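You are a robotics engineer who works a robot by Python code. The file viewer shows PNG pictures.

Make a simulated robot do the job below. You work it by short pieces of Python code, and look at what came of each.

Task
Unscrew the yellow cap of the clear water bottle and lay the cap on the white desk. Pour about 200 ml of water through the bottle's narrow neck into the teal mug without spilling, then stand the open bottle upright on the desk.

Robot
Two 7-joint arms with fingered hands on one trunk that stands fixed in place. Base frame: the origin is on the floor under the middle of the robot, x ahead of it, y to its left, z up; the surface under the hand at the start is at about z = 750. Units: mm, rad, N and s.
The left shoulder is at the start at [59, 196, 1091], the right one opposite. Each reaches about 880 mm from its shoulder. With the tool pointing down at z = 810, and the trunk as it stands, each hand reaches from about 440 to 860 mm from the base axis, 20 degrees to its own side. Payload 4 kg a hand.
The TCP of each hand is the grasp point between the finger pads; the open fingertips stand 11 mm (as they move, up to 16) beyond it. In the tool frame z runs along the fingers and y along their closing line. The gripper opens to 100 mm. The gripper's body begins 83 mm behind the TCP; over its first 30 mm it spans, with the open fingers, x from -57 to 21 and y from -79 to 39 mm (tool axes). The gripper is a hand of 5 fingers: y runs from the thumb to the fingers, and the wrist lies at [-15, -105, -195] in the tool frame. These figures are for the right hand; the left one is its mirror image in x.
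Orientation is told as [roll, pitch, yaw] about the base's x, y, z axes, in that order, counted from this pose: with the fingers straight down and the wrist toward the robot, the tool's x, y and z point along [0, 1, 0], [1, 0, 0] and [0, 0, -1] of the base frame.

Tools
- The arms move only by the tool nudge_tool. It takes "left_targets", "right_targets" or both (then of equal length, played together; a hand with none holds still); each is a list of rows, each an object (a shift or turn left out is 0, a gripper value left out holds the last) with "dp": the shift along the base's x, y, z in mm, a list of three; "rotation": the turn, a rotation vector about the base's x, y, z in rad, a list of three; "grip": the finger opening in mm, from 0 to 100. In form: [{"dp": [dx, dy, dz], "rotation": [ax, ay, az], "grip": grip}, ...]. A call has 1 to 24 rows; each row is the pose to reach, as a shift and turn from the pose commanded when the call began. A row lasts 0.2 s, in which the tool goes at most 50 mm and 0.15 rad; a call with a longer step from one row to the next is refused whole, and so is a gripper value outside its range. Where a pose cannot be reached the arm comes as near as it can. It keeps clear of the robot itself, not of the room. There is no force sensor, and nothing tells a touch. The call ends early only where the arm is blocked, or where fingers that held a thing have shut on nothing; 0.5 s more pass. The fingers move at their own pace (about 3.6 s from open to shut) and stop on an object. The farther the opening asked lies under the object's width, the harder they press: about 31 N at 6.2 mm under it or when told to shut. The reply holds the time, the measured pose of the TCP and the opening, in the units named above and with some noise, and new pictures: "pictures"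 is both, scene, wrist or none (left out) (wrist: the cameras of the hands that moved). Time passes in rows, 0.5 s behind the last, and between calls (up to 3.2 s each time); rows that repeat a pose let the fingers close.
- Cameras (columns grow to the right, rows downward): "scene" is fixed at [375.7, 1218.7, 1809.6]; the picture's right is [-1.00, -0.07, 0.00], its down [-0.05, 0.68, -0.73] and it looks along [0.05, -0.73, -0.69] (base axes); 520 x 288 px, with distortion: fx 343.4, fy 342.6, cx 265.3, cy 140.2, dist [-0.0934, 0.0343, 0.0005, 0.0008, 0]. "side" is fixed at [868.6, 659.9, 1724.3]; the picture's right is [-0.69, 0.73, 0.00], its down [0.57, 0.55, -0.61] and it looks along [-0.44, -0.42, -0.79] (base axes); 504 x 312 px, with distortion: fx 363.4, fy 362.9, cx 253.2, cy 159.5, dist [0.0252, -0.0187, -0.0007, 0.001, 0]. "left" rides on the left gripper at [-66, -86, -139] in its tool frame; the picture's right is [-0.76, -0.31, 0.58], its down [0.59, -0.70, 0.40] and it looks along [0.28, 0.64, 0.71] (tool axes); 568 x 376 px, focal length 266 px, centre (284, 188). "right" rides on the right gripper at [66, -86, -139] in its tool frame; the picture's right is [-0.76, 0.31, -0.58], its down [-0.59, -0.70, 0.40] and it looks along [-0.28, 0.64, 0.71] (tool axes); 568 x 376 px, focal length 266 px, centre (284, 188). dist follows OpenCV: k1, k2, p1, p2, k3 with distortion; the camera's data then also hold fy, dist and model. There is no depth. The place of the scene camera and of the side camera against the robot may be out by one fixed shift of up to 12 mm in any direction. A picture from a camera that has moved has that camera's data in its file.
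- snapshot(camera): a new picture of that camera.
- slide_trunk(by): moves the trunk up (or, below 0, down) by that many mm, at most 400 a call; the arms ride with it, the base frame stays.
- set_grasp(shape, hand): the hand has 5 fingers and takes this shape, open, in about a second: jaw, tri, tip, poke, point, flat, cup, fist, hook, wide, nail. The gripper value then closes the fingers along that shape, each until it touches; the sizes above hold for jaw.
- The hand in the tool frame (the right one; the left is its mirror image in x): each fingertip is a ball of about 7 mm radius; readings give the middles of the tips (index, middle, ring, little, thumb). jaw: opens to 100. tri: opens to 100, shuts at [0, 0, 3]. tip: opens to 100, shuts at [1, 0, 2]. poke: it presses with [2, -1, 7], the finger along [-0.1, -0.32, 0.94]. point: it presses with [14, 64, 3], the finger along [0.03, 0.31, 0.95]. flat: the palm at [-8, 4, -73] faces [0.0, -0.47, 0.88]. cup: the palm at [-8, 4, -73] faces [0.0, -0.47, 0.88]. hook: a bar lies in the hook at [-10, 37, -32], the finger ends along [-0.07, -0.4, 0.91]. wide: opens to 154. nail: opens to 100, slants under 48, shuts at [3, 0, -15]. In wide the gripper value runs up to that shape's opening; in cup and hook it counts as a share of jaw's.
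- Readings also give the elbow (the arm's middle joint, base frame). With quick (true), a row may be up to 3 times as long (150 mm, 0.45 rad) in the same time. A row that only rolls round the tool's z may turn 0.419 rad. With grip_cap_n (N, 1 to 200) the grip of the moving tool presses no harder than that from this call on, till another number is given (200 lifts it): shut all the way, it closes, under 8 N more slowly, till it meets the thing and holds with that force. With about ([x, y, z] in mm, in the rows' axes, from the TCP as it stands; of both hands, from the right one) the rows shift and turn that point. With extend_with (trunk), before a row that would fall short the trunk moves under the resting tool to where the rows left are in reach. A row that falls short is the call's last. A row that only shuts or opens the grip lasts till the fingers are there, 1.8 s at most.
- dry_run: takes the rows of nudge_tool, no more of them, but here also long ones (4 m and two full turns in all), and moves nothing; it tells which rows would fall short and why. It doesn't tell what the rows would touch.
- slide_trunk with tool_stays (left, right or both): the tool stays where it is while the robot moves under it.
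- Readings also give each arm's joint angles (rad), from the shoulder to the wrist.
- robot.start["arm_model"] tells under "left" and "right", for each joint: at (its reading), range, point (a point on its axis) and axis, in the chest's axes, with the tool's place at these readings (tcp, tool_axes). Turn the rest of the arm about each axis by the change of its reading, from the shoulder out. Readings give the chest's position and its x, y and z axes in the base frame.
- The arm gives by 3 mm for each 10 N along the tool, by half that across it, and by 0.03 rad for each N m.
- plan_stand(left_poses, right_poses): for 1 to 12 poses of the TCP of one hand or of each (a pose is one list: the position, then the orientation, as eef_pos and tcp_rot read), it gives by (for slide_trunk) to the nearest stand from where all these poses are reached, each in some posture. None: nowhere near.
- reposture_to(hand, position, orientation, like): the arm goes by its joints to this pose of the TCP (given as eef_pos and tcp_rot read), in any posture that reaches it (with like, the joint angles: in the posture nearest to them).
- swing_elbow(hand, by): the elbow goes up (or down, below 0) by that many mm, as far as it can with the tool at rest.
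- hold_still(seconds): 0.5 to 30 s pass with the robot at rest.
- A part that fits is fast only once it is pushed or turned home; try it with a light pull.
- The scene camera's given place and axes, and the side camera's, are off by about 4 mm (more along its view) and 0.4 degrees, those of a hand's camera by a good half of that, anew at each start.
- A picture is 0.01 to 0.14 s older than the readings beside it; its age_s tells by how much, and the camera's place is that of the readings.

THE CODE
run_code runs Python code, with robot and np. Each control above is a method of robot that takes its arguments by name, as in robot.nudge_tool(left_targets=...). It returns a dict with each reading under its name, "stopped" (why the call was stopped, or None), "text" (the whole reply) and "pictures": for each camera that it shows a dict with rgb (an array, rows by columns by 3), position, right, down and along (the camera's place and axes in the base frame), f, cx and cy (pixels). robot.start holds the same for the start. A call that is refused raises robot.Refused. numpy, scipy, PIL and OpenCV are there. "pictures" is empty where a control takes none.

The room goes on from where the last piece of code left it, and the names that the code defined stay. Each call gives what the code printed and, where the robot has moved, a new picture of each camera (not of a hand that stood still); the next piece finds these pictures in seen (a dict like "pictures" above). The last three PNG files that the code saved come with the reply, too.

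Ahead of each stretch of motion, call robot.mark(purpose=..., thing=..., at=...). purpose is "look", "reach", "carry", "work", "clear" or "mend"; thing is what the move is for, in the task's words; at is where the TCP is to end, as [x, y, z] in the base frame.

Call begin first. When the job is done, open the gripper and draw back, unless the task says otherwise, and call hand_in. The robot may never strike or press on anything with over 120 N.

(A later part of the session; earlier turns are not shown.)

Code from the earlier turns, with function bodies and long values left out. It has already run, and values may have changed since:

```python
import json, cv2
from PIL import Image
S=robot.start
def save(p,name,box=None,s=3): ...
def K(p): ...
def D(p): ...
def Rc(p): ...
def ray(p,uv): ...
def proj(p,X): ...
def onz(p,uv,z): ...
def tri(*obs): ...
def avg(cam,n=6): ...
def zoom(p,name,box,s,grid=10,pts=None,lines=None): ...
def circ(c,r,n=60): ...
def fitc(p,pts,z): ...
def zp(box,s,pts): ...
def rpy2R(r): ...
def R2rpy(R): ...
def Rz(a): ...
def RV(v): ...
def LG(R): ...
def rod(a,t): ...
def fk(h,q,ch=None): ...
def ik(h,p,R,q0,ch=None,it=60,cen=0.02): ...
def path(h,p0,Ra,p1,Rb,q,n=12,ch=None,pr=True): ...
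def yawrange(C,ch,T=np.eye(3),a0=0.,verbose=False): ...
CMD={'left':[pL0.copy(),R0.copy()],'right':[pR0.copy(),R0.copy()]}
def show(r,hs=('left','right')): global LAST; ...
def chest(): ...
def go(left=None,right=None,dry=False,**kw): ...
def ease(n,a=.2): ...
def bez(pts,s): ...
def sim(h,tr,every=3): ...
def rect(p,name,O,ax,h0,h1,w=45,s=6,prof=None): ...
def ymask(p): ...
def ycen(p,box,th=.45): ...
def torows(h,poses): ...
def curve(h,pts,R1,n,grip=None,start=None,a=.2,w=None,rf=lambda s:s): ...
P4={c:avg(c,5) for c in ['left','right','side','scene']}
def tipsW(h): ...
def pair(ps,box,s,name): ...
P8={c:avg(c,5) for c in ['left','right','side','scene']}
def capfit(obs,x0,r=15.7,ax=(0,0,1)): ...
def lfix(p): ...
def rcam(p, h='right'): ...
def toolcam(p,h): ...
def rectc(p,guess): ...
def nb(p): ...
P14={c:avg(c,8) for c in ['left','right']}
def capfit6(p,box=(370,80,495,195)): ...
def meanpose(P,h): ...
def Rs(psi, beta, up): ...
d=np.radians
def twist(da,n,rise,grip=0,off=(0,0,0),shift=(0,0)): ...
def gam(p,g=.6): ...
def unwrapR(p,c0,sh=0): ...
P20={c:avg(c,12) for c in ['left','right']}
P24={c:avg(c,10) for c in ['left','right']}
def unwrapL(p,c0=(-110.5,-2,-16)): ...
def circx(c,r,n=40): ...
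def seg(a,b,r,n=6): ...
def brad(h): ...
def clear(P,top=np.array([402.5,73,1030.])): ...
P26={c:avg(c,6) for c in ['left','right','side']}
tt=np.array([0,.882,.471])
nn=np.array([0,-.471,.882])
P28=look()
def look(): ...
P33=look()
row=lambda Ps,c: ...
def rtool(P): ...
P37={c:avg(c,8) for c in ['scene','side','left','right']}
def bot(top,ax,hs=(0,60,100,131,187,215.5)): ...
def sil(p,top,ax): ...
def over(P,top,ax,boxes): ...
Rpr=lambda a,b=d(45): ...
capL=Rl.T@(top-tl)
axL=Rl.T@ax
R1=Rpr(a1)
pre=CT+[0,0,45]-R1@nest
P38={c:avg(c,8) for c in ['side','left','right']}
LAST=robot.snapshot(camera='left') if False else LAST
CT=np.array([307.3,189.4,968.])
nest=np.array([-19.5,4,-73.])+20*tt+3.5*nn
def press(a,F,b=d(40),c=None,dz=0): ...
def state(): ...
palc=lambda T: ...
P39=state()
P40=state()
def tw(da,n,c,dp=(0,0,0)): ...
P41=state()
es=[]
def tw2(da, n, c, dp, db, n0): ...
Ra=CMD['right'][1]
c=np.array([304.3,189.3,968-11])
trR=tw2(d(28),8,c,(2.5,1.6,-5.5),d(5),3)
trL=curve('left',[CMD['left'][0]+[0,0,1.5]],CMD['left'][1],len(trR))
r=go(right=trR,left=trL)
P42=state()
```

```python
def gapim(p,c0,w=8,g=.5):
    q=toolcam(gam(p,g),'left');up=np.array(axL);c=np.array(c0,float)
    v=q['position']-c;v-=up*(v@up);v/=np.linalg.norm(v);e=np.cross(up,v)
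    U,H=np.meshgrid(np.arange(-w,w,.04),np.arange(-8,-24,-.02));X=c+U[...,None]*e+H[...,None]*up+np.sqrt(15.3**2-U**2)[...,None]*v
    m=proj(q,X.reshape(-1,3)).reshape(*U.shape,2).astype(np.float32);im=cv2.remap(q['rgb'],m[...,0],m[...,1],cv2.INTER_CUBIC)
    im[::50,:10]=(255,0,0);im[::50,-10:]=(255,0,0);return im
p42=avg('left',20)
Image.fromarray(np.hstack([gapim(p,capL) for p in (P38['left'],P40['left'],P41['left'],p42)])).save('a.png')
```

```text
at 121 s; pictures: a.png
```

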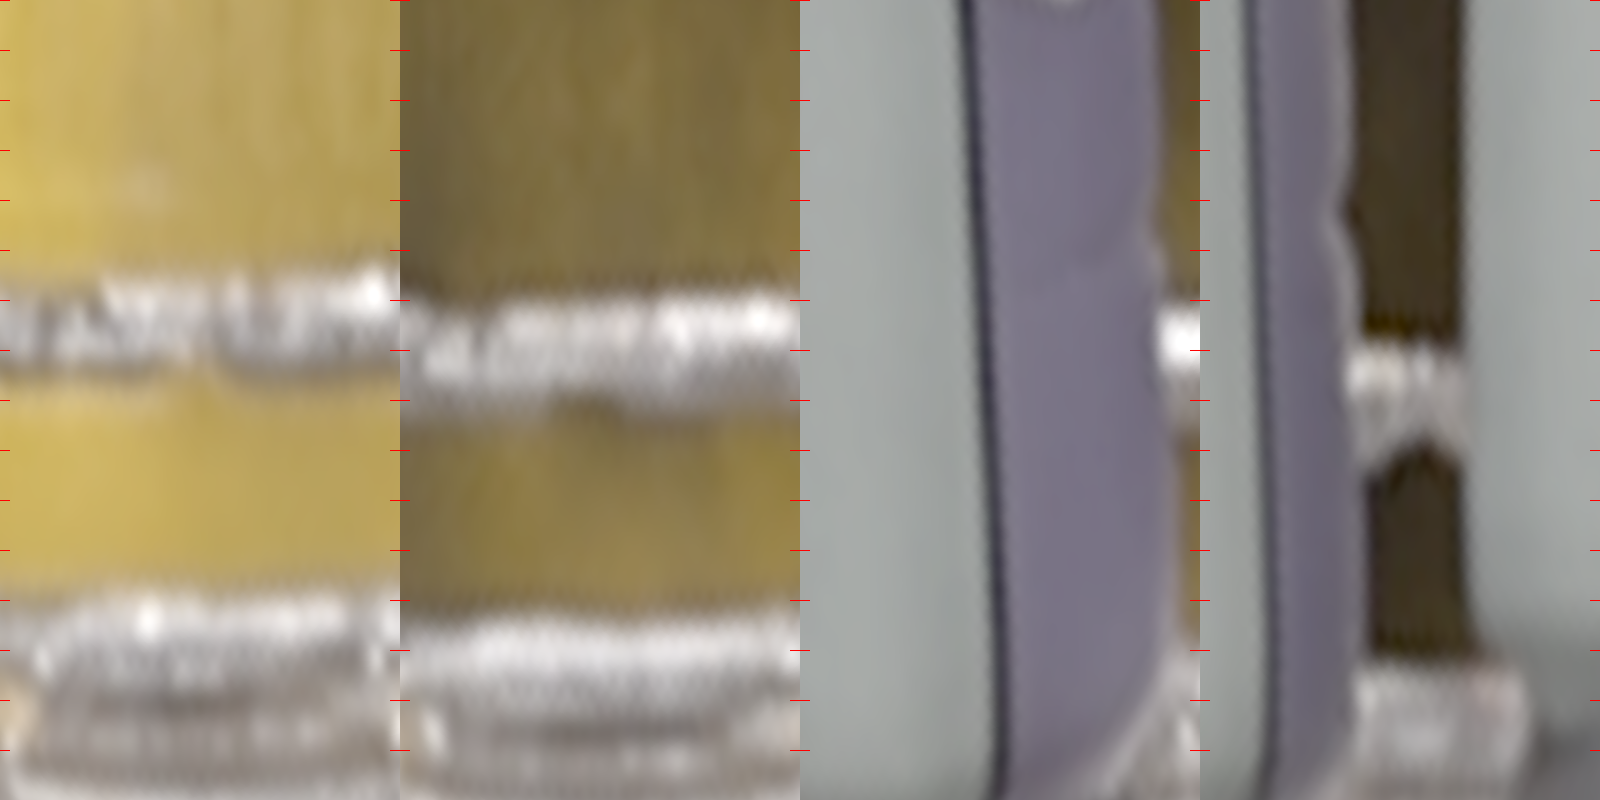

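```python
def chs(p,zx): 
    x=np.array([np.sqrt(1-zx**2),0,zx]);y=np.array([0,1.,0]);return (np.array(p,float),np.c_[x,y,np.cross(x,y)])
DATA=[('38',[298.5,224.9,954.3],[-0.004,-0.783,1.264],[1.335,0.3,-1.967,2.206,-0.527,-0.745,1.707],[17.9,0.1,1204.7],-.0573,[-0.39,-0.18,-1.75],[-0.18,-0.11,0.26]),
('39',[296.5,219.0,906.0],[0.011,-0.711,1.252],[1.285,0.295,-2.016,2.138,-0.543,-0.712,1.709],[17.7,0.1,1204.7],-.0571,[-0.39,-0.45,0.25],[-0.13,-0.16,0.14]),
('40',[298.3,219.5,903.5],[0.016,-0.732,1.253],[1.265,0.298,-2.012,2.121,-0.592,-0.698,1.737],[18.0,-0.3,1203.7],-.0566,[-0.28,-2.85,8.89],[-0.38,-0.92,0.38]),
('41',[285.1,211.9,902.4],[0.022,-0.732,1.757],[1.101,0.396,-1.691,1.901,-0.894,0.209,1.881],[16.5,-0.8,1203.0],-.0567,[1.35,-1.44,9.79],[0.07,-0.74,-0.52]),
('42',[276.5,205.7,903.9],[0.025,-0.815,2.239],[0.988,0.225,-1.463,1.522,-0.702,0.967,1.573],[16.3,-0.9,1203.0],-.0565,[2.64,-1.07,14.12],[0.2,-0.74,-0.69])]
for (nm,p,rp,q,cp,zx,ep,er),P in zip(DATA,(P38,P39,P40,P41,P42)):
    Pq,Rq,pts,axs=fk('right',np.array(q),chs(cp,zx));R=rpy2R(rp);t,Rt=rtool(P)
    print(nm,'meas-fk',np.array(p)-Pq,np.degrees(LG(R@Rq.T)),'| cam-meas',t-p,np.degrees(LG(Rt@R.T)),'| err tool',R.T@ep,R.T@er)
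print(S['text'][:3000] if isinstance(S,dict) else '')
```

```text
38 meas-fk [ 0.99  0.12 -0.13] [-0.04  0.05 -0.07] | cam-meas [-0.64 -0.56 -0.51] [ 0.15 -0.    0.02] | err tool [ 0.32 -1.44  1.03] [ 0.14  0.07 -0.3 ]
39 meas-fk [-0.26 -0.04 -0.18] [-0.02  0.08 -0.08] | cam-meas [ 0.21  1.26 -0.93] [ 0.13 -0.01  0.05] | err tool [ 0.24 -0.25 -0.55] [ 0.08 -0.05 -0.23]
40 meas-fk [ 0.04 -1.26 -0.09] [-0.05  0.06  0.05] | cam-meas [-2.31  1.06  0.07] [ 0.2  -0.1  -0.13] | err tool [-0.49  3.86 -8.49] [ 0.09 -0.48 -0.94]
41 meas-fk [-0.25  0.38  0.22] [ 0.06 -0.06  0.01] | cam-meas [-1.5   0.8  -1.35] [0.04 0.15 0.06] | err tool [-0.88  5.3  -8.42] [ 0.07 -0.9  -0.11]
42 meas-fk [ 0.29 -0.76  0.75] [-0.01  0.07  0.11] | cam-meas [-0.91  1.64  0.36] [ 0.14  0.01 -0.13] | err tool [ -1.12   8.58 -11.52] [ 0.3  -0.99 -0.03]
time: 0.0
left_eef_pos: [433.8, 451.0, 1148.2]
left_tcp_rot: [0.0, -0.001, 0.001]
left_grip_width: 99.7
left_shape: jaw
left_fingertips: [[-6.4, 55.1, -0.3], [10.9, 57.4, 3.8], [28.2, 57.8, -0.3], [43.0, 52.9, -20.7], [0.3, -57.6, 2.3]]
left_joint angles: [0.449, 1.812, 0.253, 1.81, 1.773, -1.438, 0.295]
left_elbow: [58.5, 528.6, 1187.2]
right_eef_pos: [570.4, 71.2, 1177.3]
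right_tcp_rot: [-0.001, 0.001, 0.0]
right_grip_width: 100.0
right_shape: jaw
right_fingertips: [[5.9, 55.4, -0.3], [-11.9, 56.5, 3.5], [-27.3, 57.2, 0.0], [-42.3, 52.3, -21.7], [0.3, -58.2, 2.6]]
right_joint angles: [2.129, 0.143, -1.304, 1.337, -1.838, 1.745, -2.0]
right_elbow: [367.0, -218.0, 1239.8]
trunk travel left (down, up): [-290.0, 456.0]
chest position: [39.1, 0.8, 1093.2]
chest axes: [[0.9915, -0.0003, -0.1299], [0.0002, 1.0, -0.0002], [0.1299, 0.0001, 0.9915]]
at 121 s; pictures: none, as the robot has not moved
```

```python
def ltool(P):
    p=P['left'];q=toolcam(p,'left');Rt=np.c_[p['right'],p['down'],p['along']]@np.c_[q['right'],q['down'],q['along']].T
    return np.array(p['position'])-Rt@q['position'],Rt
Mp=np.c_[[1,0,0],tt,nn]
def palcam(P,c='left'):
    t,Rt=rtool(P);q=dict(P[c]);A=(Rt@Mp).T;q['position']=A@(P[c]['position']-t-Rt@[0,4,-73])
    for k in ('right','down','along'):q[k]=A@P[c][k]
    return q
zoom(gam(P41['left'],.5),'a.png',(340,10,568,240),5)
zoom(gam(P38['left'],.4),'b.png',(350,0,568,200),5)
zoom(gam(P28['left'],.6),'c.png',(340,0,568,240),5)
for P in (P28,P38,P40,P41,P42):print(palcam(P)['position'])
```

```text
[-42.75  10.47 168.09]
[116.07  35.09  86.84]
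[116.22  52.5   38.58]
[ 84.27 112.93  50.68]
[ 30.46 138.71  67.48]
at 121 s; pictures: a.png, b.png, c.png
```

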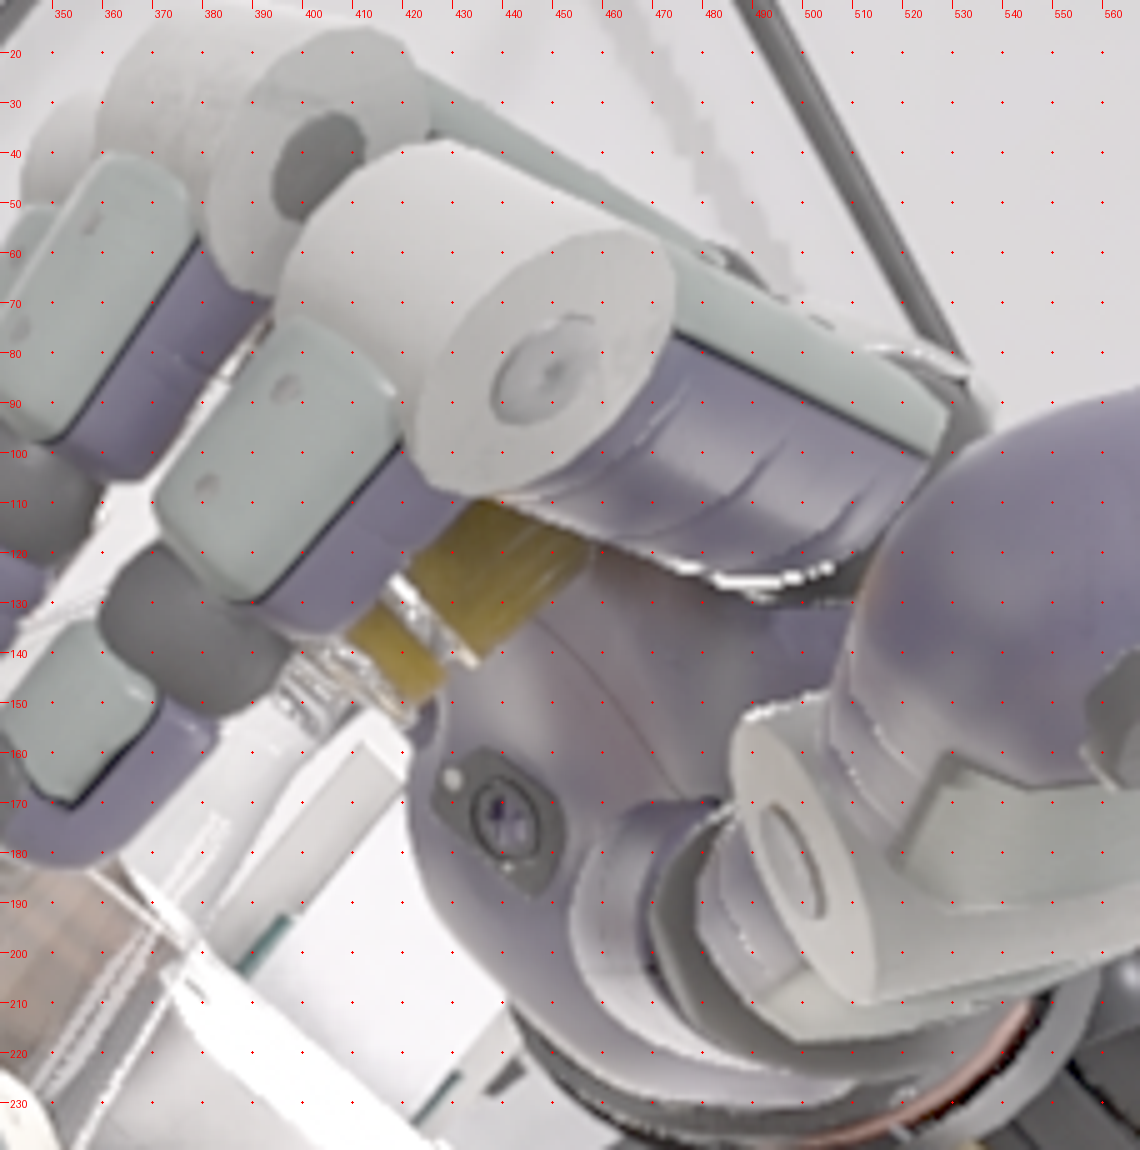

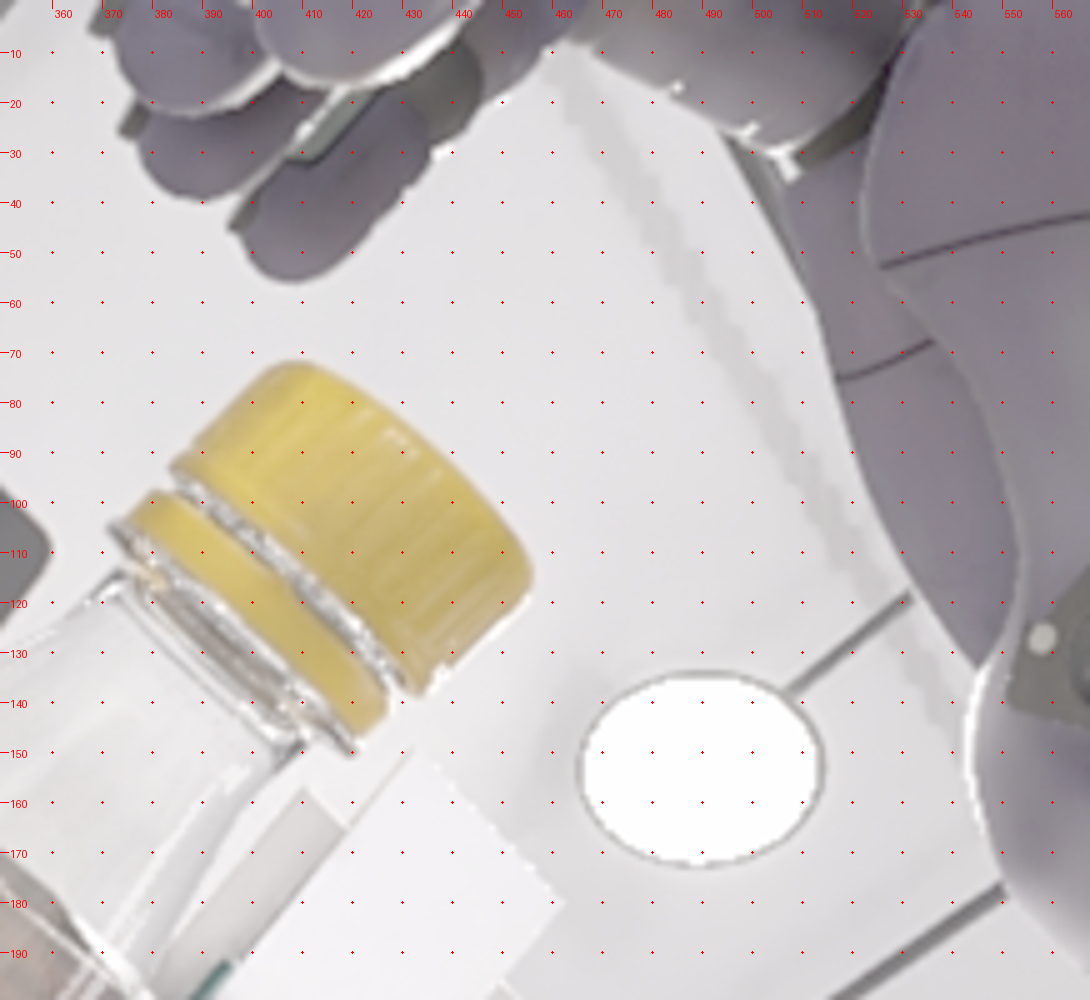

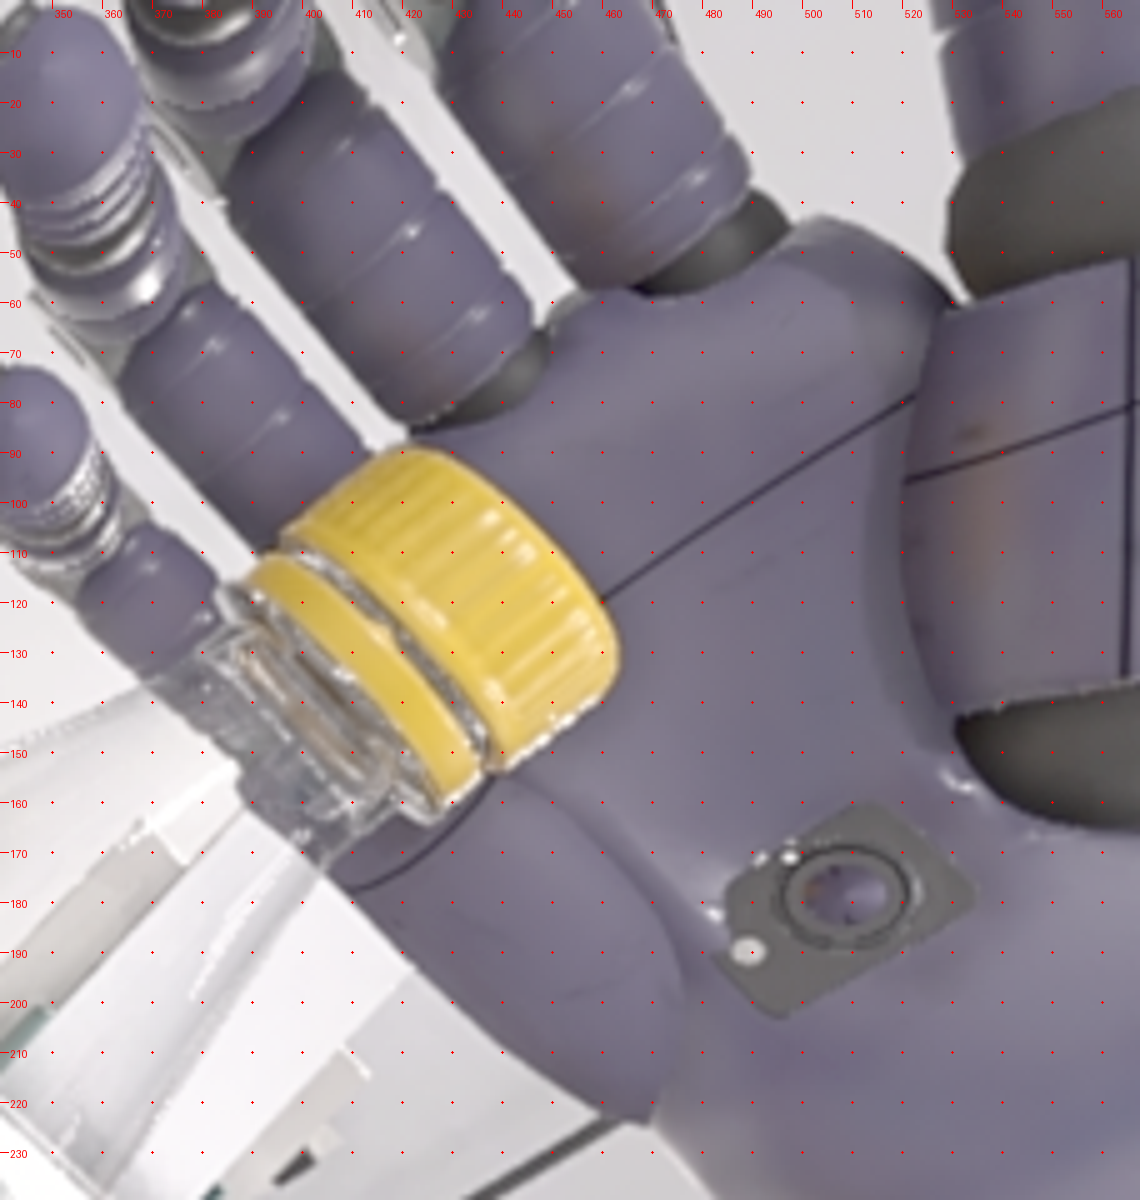

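```python
a28,a38,a40,a41,a42=[palcam(P) for P in (P28,P38,P40,P41,P42)]
print('dot',tri((a28,(489,189.7)),(a38,(558,127)),(a41,(430,165.4))))
print('lens',tri((a28,(509,179)),(a41,(440.5,174))))
for uv in [(460,119),(475,109),(490,99.5),(505,90),(520,80.5)]:
    o,dv=ray(a28,uv);best=min(((np.min(np.linalg.norm(np.array([np.interp(np.linspace(0,3,100),range(4),v) for v in ([445,457,468,477],[131,142.5,156,169])]).T-proj(a41,(o+dv*s)[None])[0],axis=1)),s) for s in np.arange(140,210,.2)))
    print('crease',o+dv*best[1],round(best[0],1))
# index PIP outer disc centre in P41, P40 (from the rectified picture), P42
def fromrect(P,O,u,h):
    p=P['left'];v=np.array(O)-p['position'];v[2]=0;v/=np.linalg.norm(v);return proj(p,(np.array(O)+u*np.cross(v,[0,0,1])+[0,0,h])[None])[0]
print('PIP',tri((a41,(448,84)),(a40,fromrect(P40,[308.3,190.2,968],-32.3,9.2))))
print('thumb line',tri((a28,(521,96)),(a38,(526,53))))
for P,c in ((P40,[308.3,189.3,967.]),(P41,[304.1,189.3,967.]),(P42,[304.3,190.7,966.5])):
    t,Rt=rtool(P);A=(Rt@Mp).T;print('cap top',A@(c-t-Rt@[0,4,-73]),'down',A@[0,0,-1])
```

```text
dot (array([-28.45, -40.8 ,  -0.54]), [0.2, 0.9, 0.8])
lens (array([-18.6 , -41.24,  -1.34]), [0.3, 0.3])
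crease [-15.48  -2.78  -7.3 ] 3.3
crease [-7.8  -3.1  -5.71] 0.1
crease [-0.67 -3.63 -4.49] 0.1
crease [ 5.98 -4.1  -3.11] 0.2
crease [12.05 -4.5  -1.23] 0.2
PIP (array([20.49, 53.97, 10.08]), [0.4, 0.4])
thumb line (array([ 0.31, -1.1 , 20.6 ]), [6.9, 6.9])
cap top [-20.52  21.08  -1.8 ] down [-0.01 -0.24  0.97]
cap top [-14.14  20.53  -4.5 ] down [-0.02 -0.24  0.97]
cap top [-10.75  21.49  -2.8 ] down [-0.02 -0.32  0.95]
at 121 s; pictures: none, as the robot has not moved
```

```python
Ra=CMD['right'][1];fw=Ra[:,1]*[1,1,0];fw/=np.linalg.norm(fw)
c=np.array([304.3,190.7,952])+1.8*fw
trR=tw2(d(14),4,c,np.array([1.,0,-4.])+.5*fw,d(0),2)
robot.mark(purpose='work',thing='yellow cap',at=trR[-1][0].tolist())
r=go(right=trR);show(r,['left'])
P43=state()
def errs(P):
    for h,(t,Rt) in (('right',rtool(P)),('left',ltool(P))):
        R=rpy2R(LAST[h+'_tcp_rot']);ep=(t+LAST[h+'_eef_pos'])/2-CMD[h][0];er=np.degrees(LG(Rt@CMD[h][1].T)+LG(R@CMD[h][1].T))/2
        f=R[:,1 if h=='right' else 2]*[1,1,0];f/=np.linalg.norm(f);B=np.c_[np.cross([0,0,1],f),f,[0,0,1]];print(h,'(left,fw,up) pos',B.T@ep,'rot',B.T@er)
errs(P43)
pair([gam(P42['left'],1.2),gam(P43['left'],1.2)],(220,150,370,310),5,'b.png')
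```

```text
t 122.4 stopped None chest [16.2, -1.3, 1203.0] [0.9984, -0.0002, -0.0563]
  right [275.1, 200.8, 903.3] [0.012, -0.816, 2.488] grip 22.6 q [1.037, 0.099, -1.475, 1.314, -0.654, 1.267, 1.491] elbow [326.4, -199.4, 1013.2]
    err [ 3.22  1.16 17.52] [ 0.81 -0.93 -0.97]
t 122.4 stopped None chest [16.2, -1.3, 1203.0] [0.9984, -0.0002, -0.0563]
  left [314.7, 176.4, 859.2] [-1.425, -0.052, 0.338] grip 39.8 q [-0.646, 0.211, 0.284, 2.114, 1.913, -0.705, -0.195] elbow [-159.5, 277.6, 929.5]
    err [-0.62 -0.01  1.73] [0.7  0.17 1.02]
nest [311.37 198.5  959.14] F [-4.54 30.32 94.59] 
tips [[7.2, 36.2, 44.0], [-10.4, 41.5, 47.6], [-27.4, 34.6, 46.0], [-45.0, 24.3, 36.3]] 
left [[-6.2, 29.5, 4.0], [10.1, 28.2, 4.1], [26.9, 29.7, 0.8], [43.7, 31.4, -12.2], [-0.8, -31.8, 3.5]]
dist 144.6 u [-0.54 -0.84  0.  ] cam h -27.9
dist 148.0 u [ 0.93  0.37 -0.  ] cam h -31.6
right (left,fw,up) pos [-2.24 -1.77 18.01] rot [ 0.16 -1.24 -1.01]
left (left,fw,up) pos [-0.89  0.41  0.93] rot [ 0.62 -0.03  0.99]
at 122 s; pictures: scene, right, side, a.png, b.png
```

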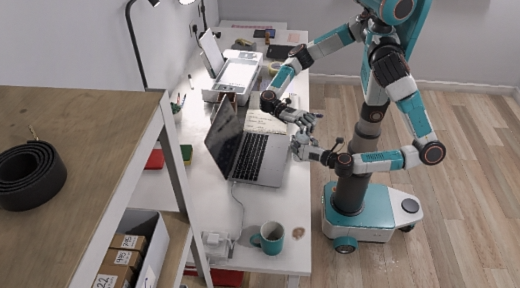

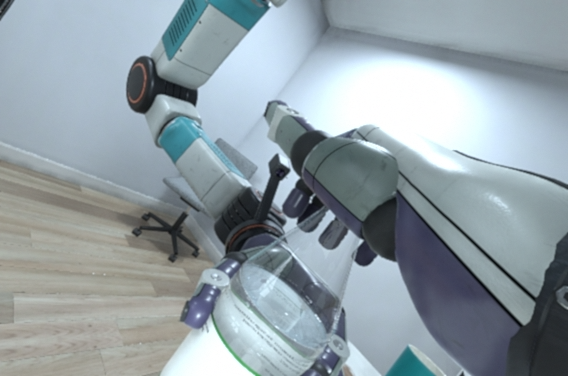

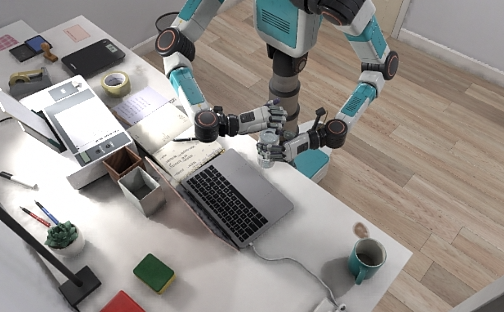

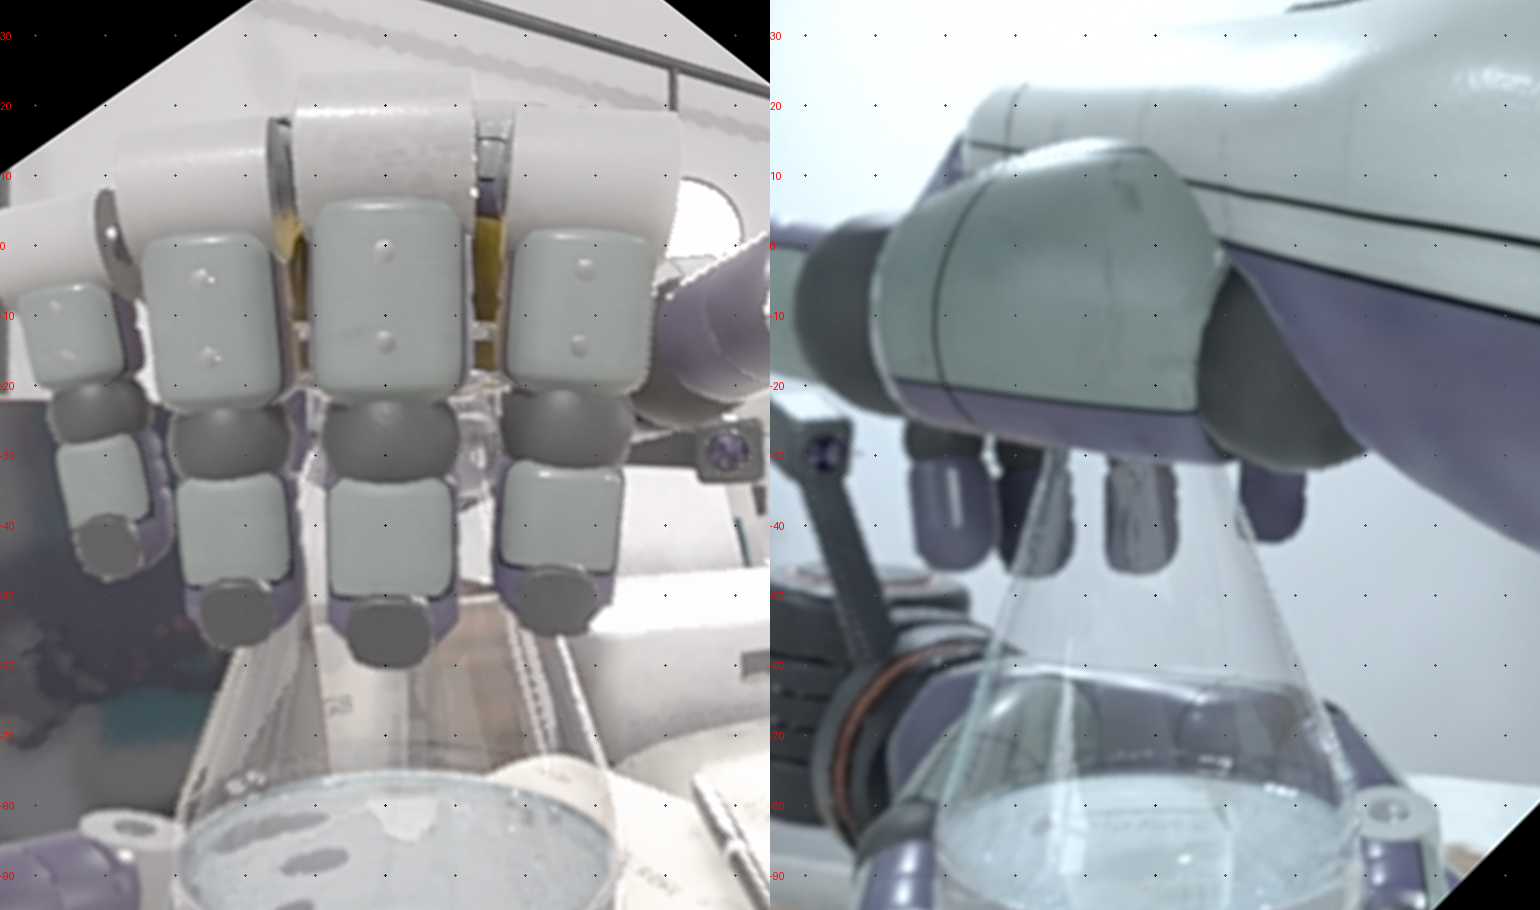

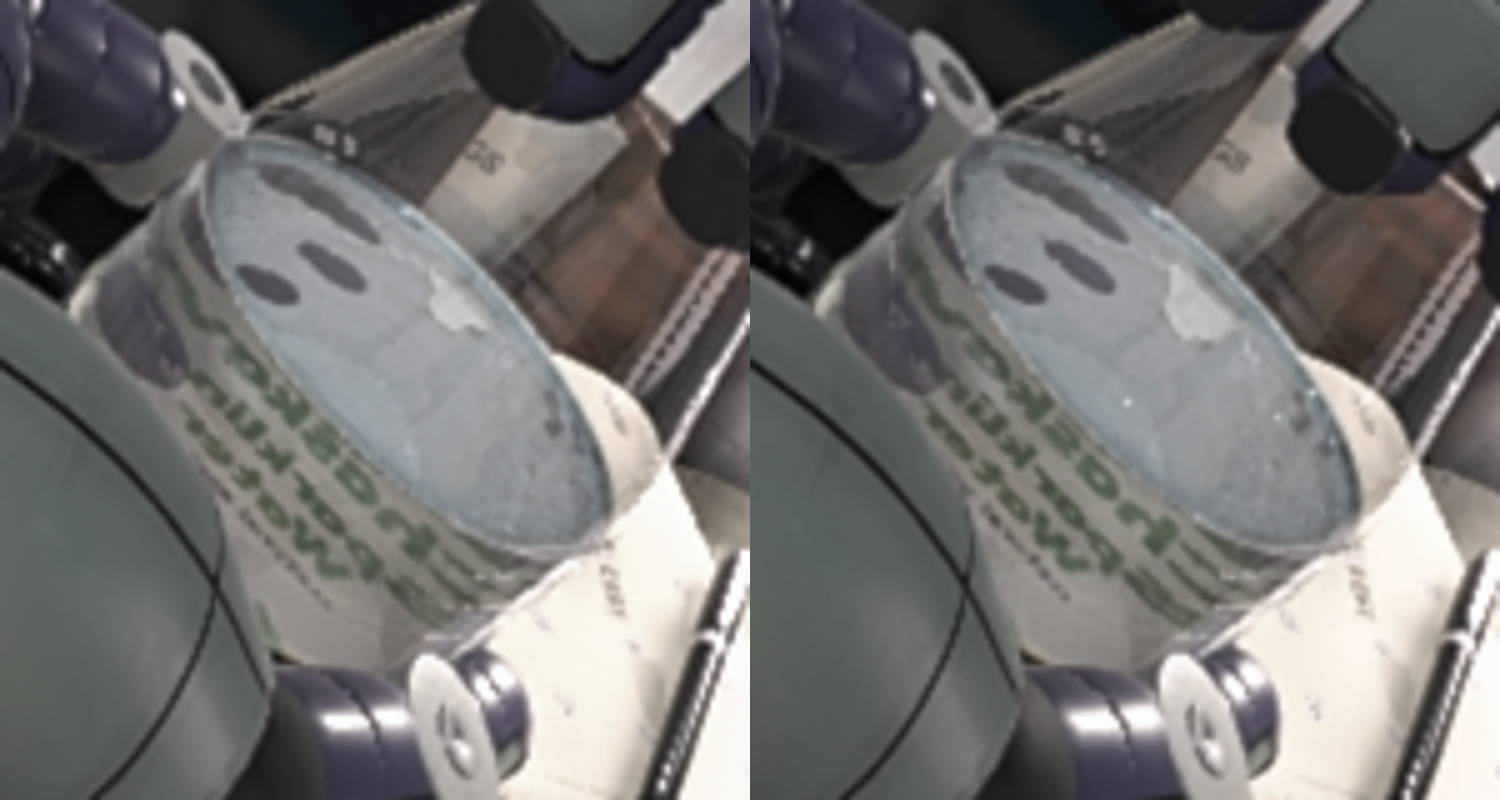

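```python
c=np.array([304.3,187.2,948])
trR=tw2(d(16),5,c,np.array([.3,.5,-2.]),d(5),2)
robot.mark(purpose='work',thing='yellow cap',at=trR[-1][0].tolist())
t=go(right=trR,dry=True)
if t.startswith('every'):
    r=go(right=trR);show(r,['left'])
    P44=state();errs(P44)
    pair([gam(P43['left'],1.2),gam(P44['left'],1.2)],(220,150,370,310),5,'b.png')
```

```text
every row is in reach
t 124.0 stopped None chest [18.0, -0.8, 1203.7] [0.9984, -0.0009, -0.0567]
  right [271.7, 192.3, 905.2] [0.001, -0.883, 2.78] grip 22.8 q [1.066, -0.087, -1.497, 1.011, -0.6, 1.644, 1.377] elbow [325.4, -139.1, 1024.1]
    err [ 6.66 -0.32 18.26] [ 1.04 -1.91 -0.68]
t 124.0 stopped None chest [18.0, -0.8, 1203.7] [0.9984, -0.0009, -0.0567]
  left [315.8, 174.6, 858.9] [-1.427, -0.051, 0.33] grip 39.7 q [-0.644, 0.213, 0.286, 2.11, 1.916, -0.712, -0.199] elbow [-158.0, 276.0, 930.0]
    err [ 0.48 -1.81  1.43] [0.58 0.18 0.56]
nest [310.45 198.56 959.04] F [ 4.14 15.37 95.4 ] 
tips [[6.5, 37.3, 44.9], [-9.7, 41.1, 47.7], [-27.1, 34.7, 46.9], [-45.0, 24.3, 36.3]] 
left [[-6.2, 29.5, 4.0], [11.8, 28.4, 3.7], [26.9, 29.7, 0.8], [43.7, 31.4, -12.2], [-0.8, -31.8, 3.5]]
dist 142.7 u [-0.54 -0.84  0.  ] cam h -28.4
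dist 147.5 u [ 0.79  0.62 -0.  ] cam h -41.0
right (left,fw,up) pos [-1.65 -5.52 18.48] rot [ 1.41 -1.59 -0.65]
left (left,fw,up) pos [-0.14  1.66  0.93] rot [0.59 0.07 0.54]
at 124 s; pictures: scene, right, side, a.png, b.png
```

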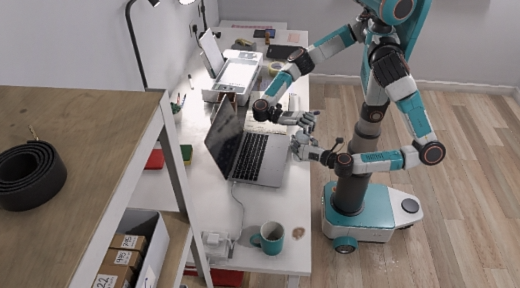

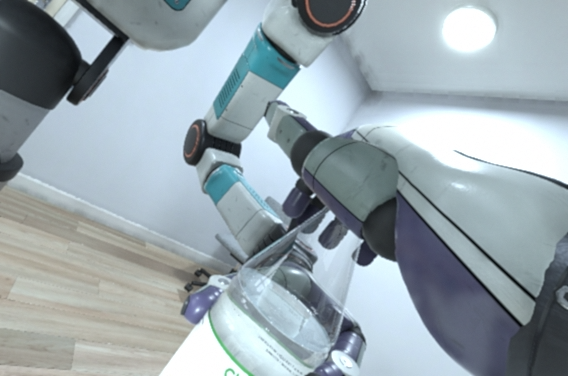

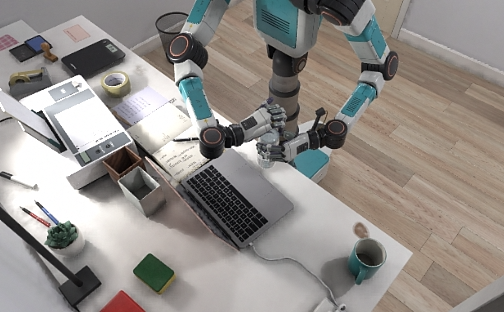

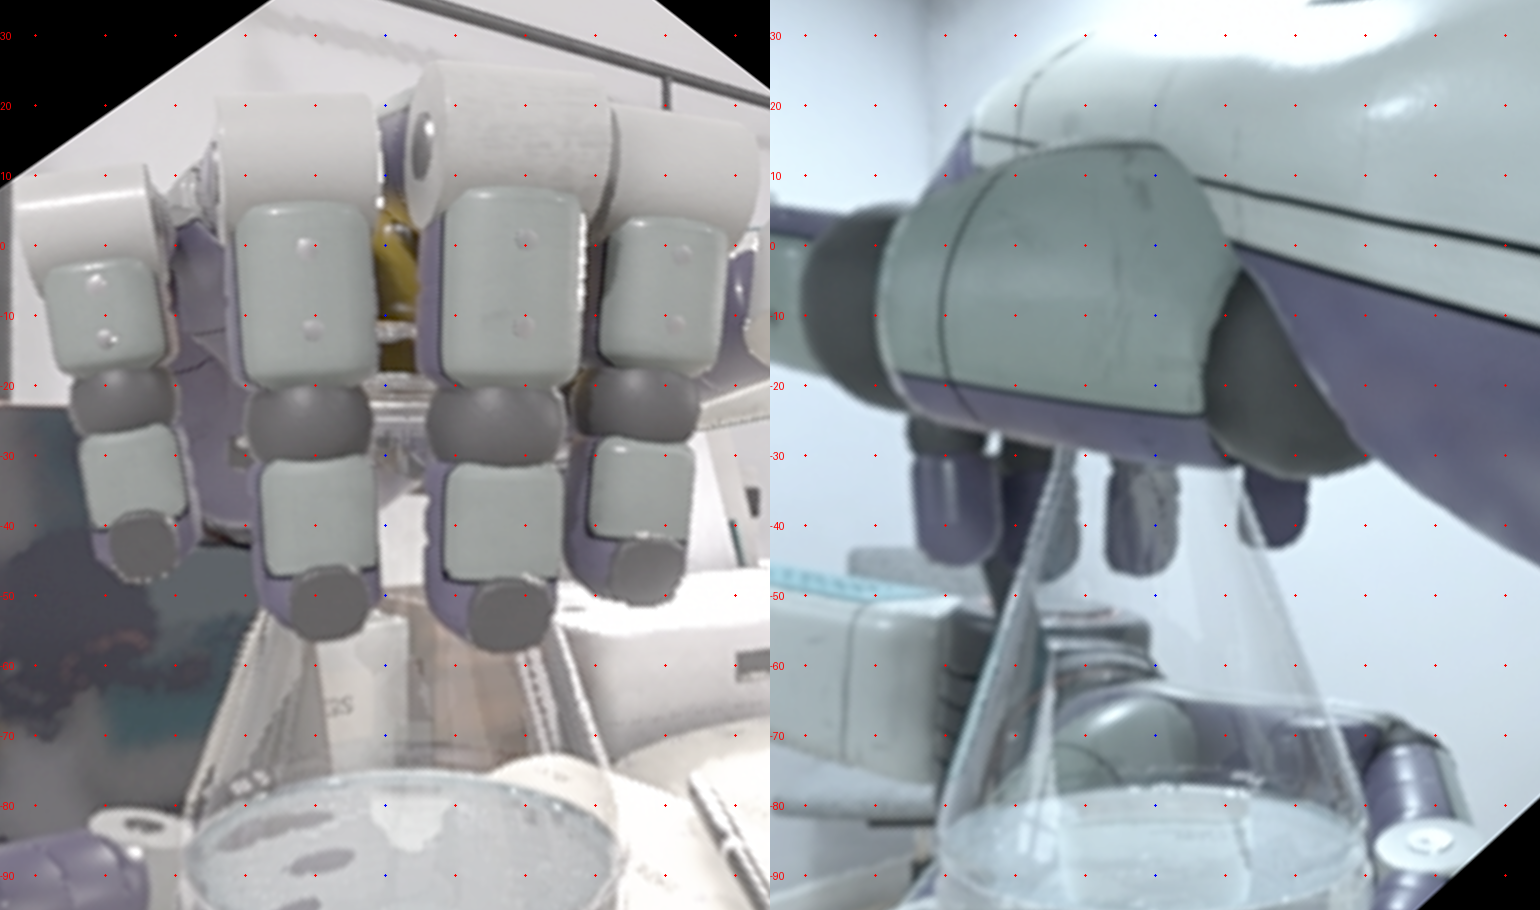

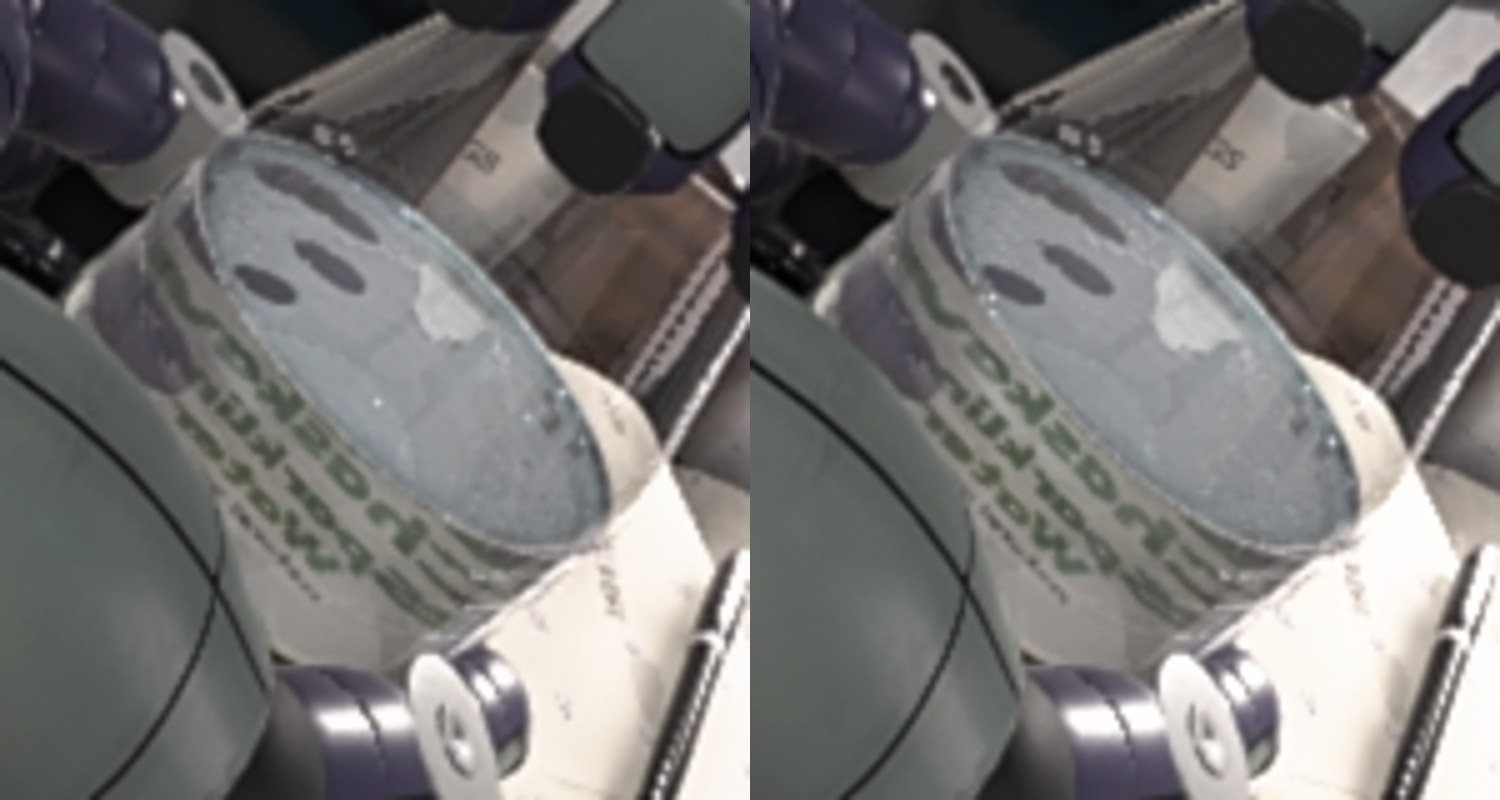

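```python
pm=np.array(LAST['right_eef_pos']);Rm_=rpy2R(LAST['right_tcp_rot'])
tA=curve('right',[pm+[0,0,4]],Rm_,3,a=.01)
ct=np.array([308.,188,968]);n0=tA[-1][0]+Rm_@nest;n1=pre+R1@nest;w=LG(R1@Rm_.T)
tB=[]
for s in ease(14,.2):
    R=RV(w*s)@Rm_;k=min(1,(len(tB)+1)/6);tB.append((n0+(n1-n0)*[s,s,k]-R@nest,R,68))
robot.mark(purpose='clear',thing='yellow cap',at=pre.tolist())
r=go(right=tA+tB);show(r,['left'])
P45={c:avg(c,16) for c in ['left','right']};errs(P45)
pl=meanpose(P45,'left');pr=meanpose(P45,'right')
x,s=capfit([(pl,(360,60,480,170)),(pr,(265,225,370,330))],CT);print(x,s)
row=lambda P,c0:np.hstack([np.array(rect(gam(P[c],g),None,c0,[0,0,1],-28,5,w=20,s=20)) for c,g in (('left',.7),('right',1))])
Image.fromarray(np.vstack([row(P38,[307.3,189.4,968.5]),row(P45,x[:3])])).save('a.png')
```

```text
t 127.8 stopped None chest [16.9, -0.4, 1204.1] [0.9984, -0.0009, -0.0574]
  right [297.9, 225.8, 953.4] [0.003, -0.784, 1.252] grip 27.2 q [1.426, 0.257, -2.051, 2.204, -0.571, -0.806, 1.838] elbow [364.6, -258.6, 1119.6]
    err [-0.99  0.72 -2.65] [-0.04  0.14 -0.14]
t 127.8 stopped None chest [16.9, -0.4, 1204.1] [0.9984, -0.0009, -0.0574]
  left [316.5, 177.6, 858.6] [-1.432, -0.047, 0.323] grip 39.7 q [-0.641, 0.218, 0.284, 2.105, 1.918, -0.717, -0.194] elbow [-154.2, 279.0, 929.2]
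    err [1.18 1.19 1.13] [0.24 0.31 0.14]
right (left,fw,up) pos [ 0.97 -0.34 -3.14] rot [ 0.07  0.17 -0.13]
left (left,fw,up) pos [ 1.58 -0.34  0.38] rot [ 0.35 -0.22  0.2 ]
[306.49 194.37 968.33  -0.03] 0.6336912203228745
dist 141.5 u [-0.56 -0.83  0.  ] cam h -33.4
dist 154.6 u [ 0.62 -0.78  0.  ] cam h 22.6
dist 138.2 u [-0.55 -0.84  0.  ] cam h -30.6
dist 157.2 u [ 0.64 -0.77  0.  ] cam h 22.0
at 128 s; pictures: scene, right, side, a.png
```

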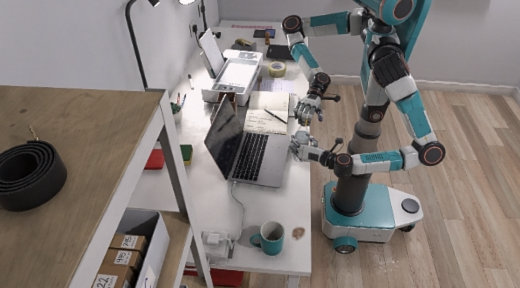

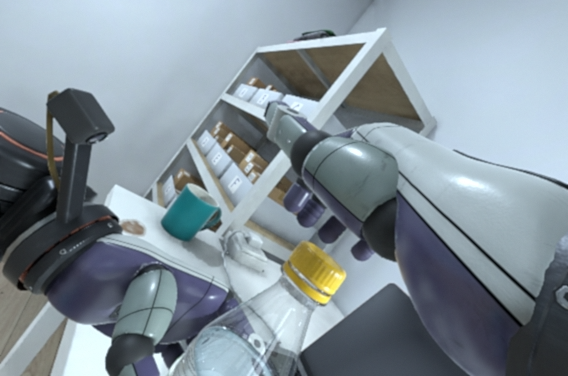

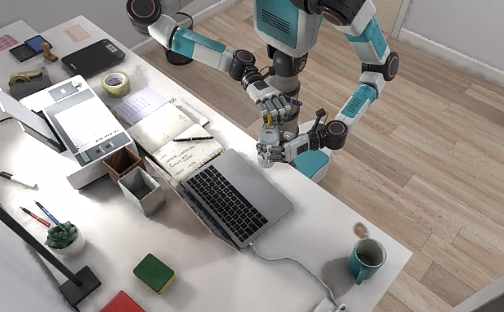

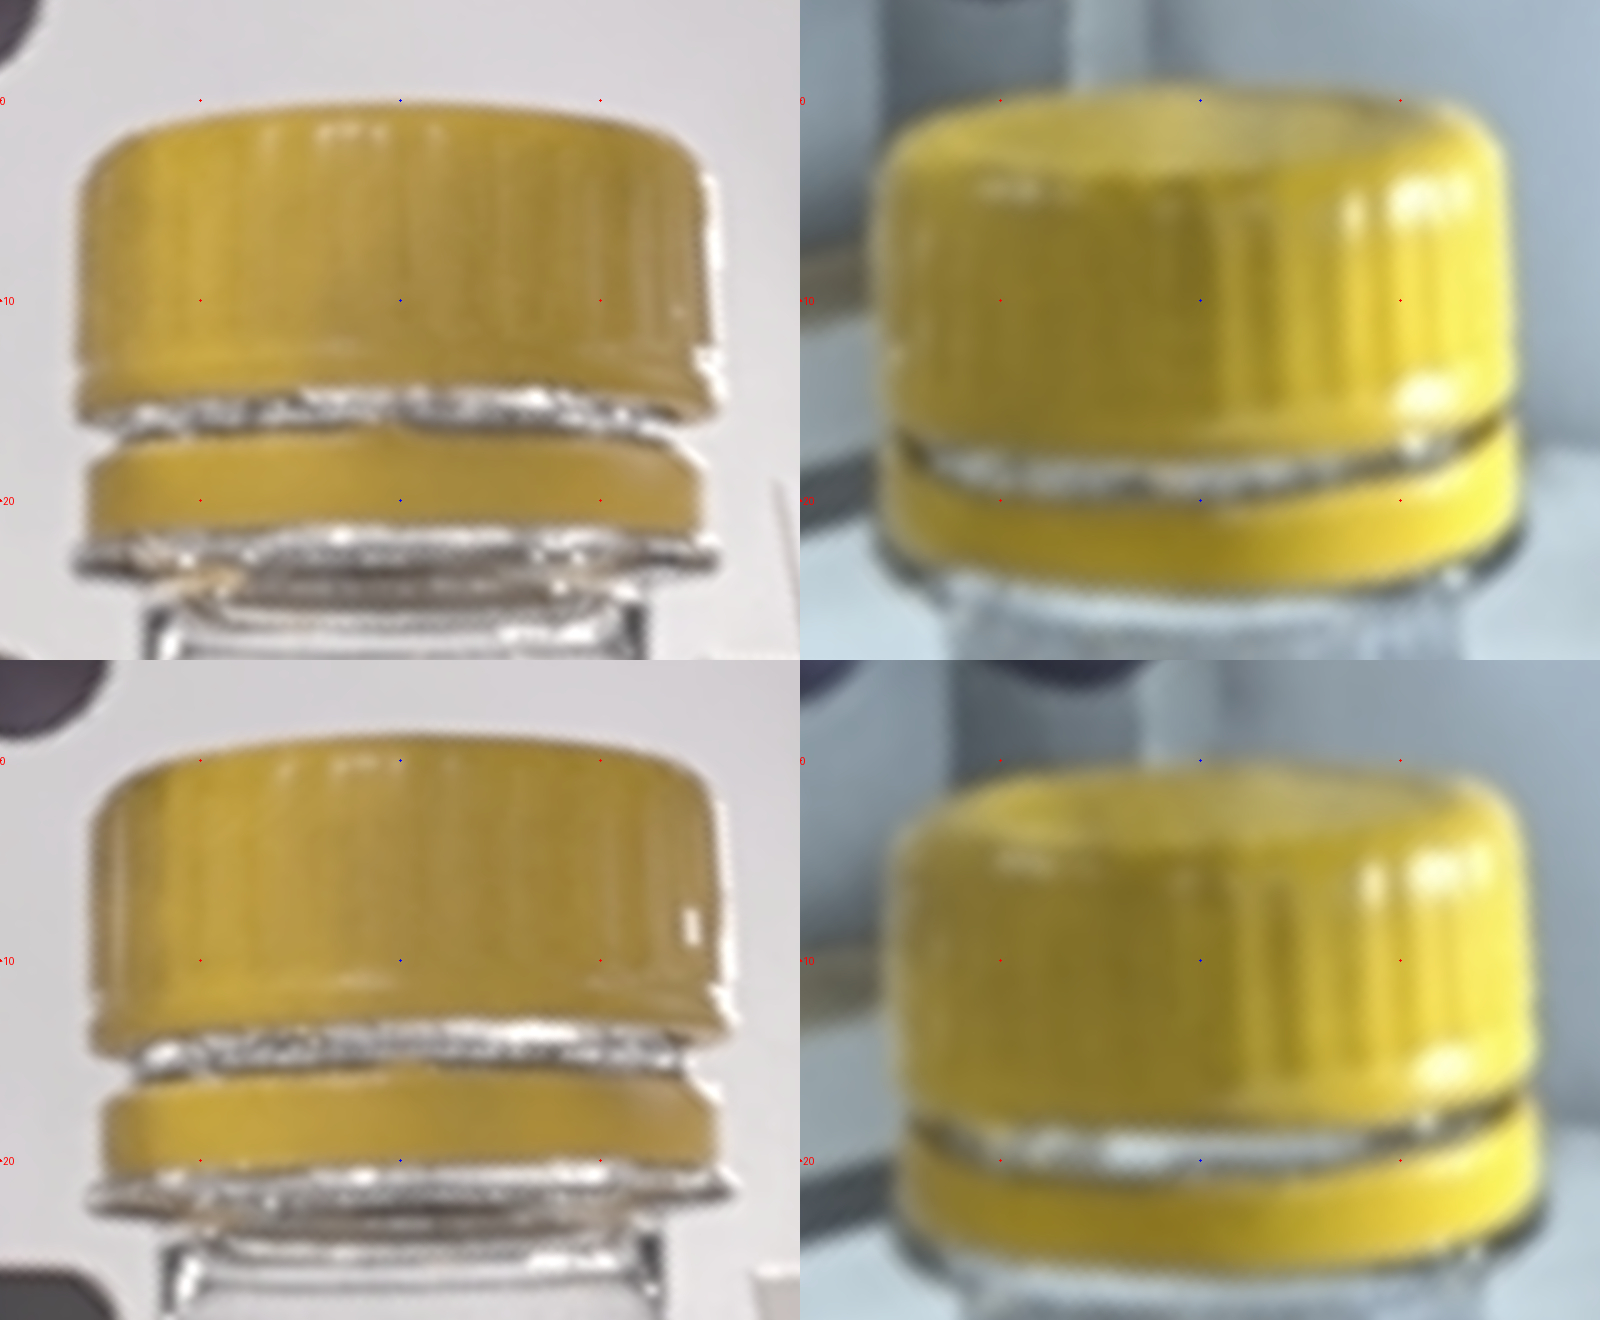

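```python
pair([gam(P38['left'],1.2),gam(P45['left'],1.2)],(220,150,370,310),5,'a.png')
Ps=[P4,P8,P14,P20,P24,P26,P33,P37,P38,P45]
ims=[]
for P in Ps:
    im=P['left']['rgb'];m=(im[...,0].astype(int)-im[...,2])>60;m[200:]=0;m[:,:330]=0;v,u=np.nonzero(m);cu,cv=int(u.mean()),int(v.mean())
    ims.append(np.array(Image.fromarray(gam(P['left'],.9)['rgb']).crop((cu-55,cv-55,cu+55,cv+55)).resize((385,385),Image.BICUBIC).rotate(42,Image.BICUBIC)))
Image.fromarray(np.vstack([np.hstack(ims[:5]),np.hstack(ims[5:])])).save('b.png')
```

```text
at 128 s; pictures: a.png, b.png
```

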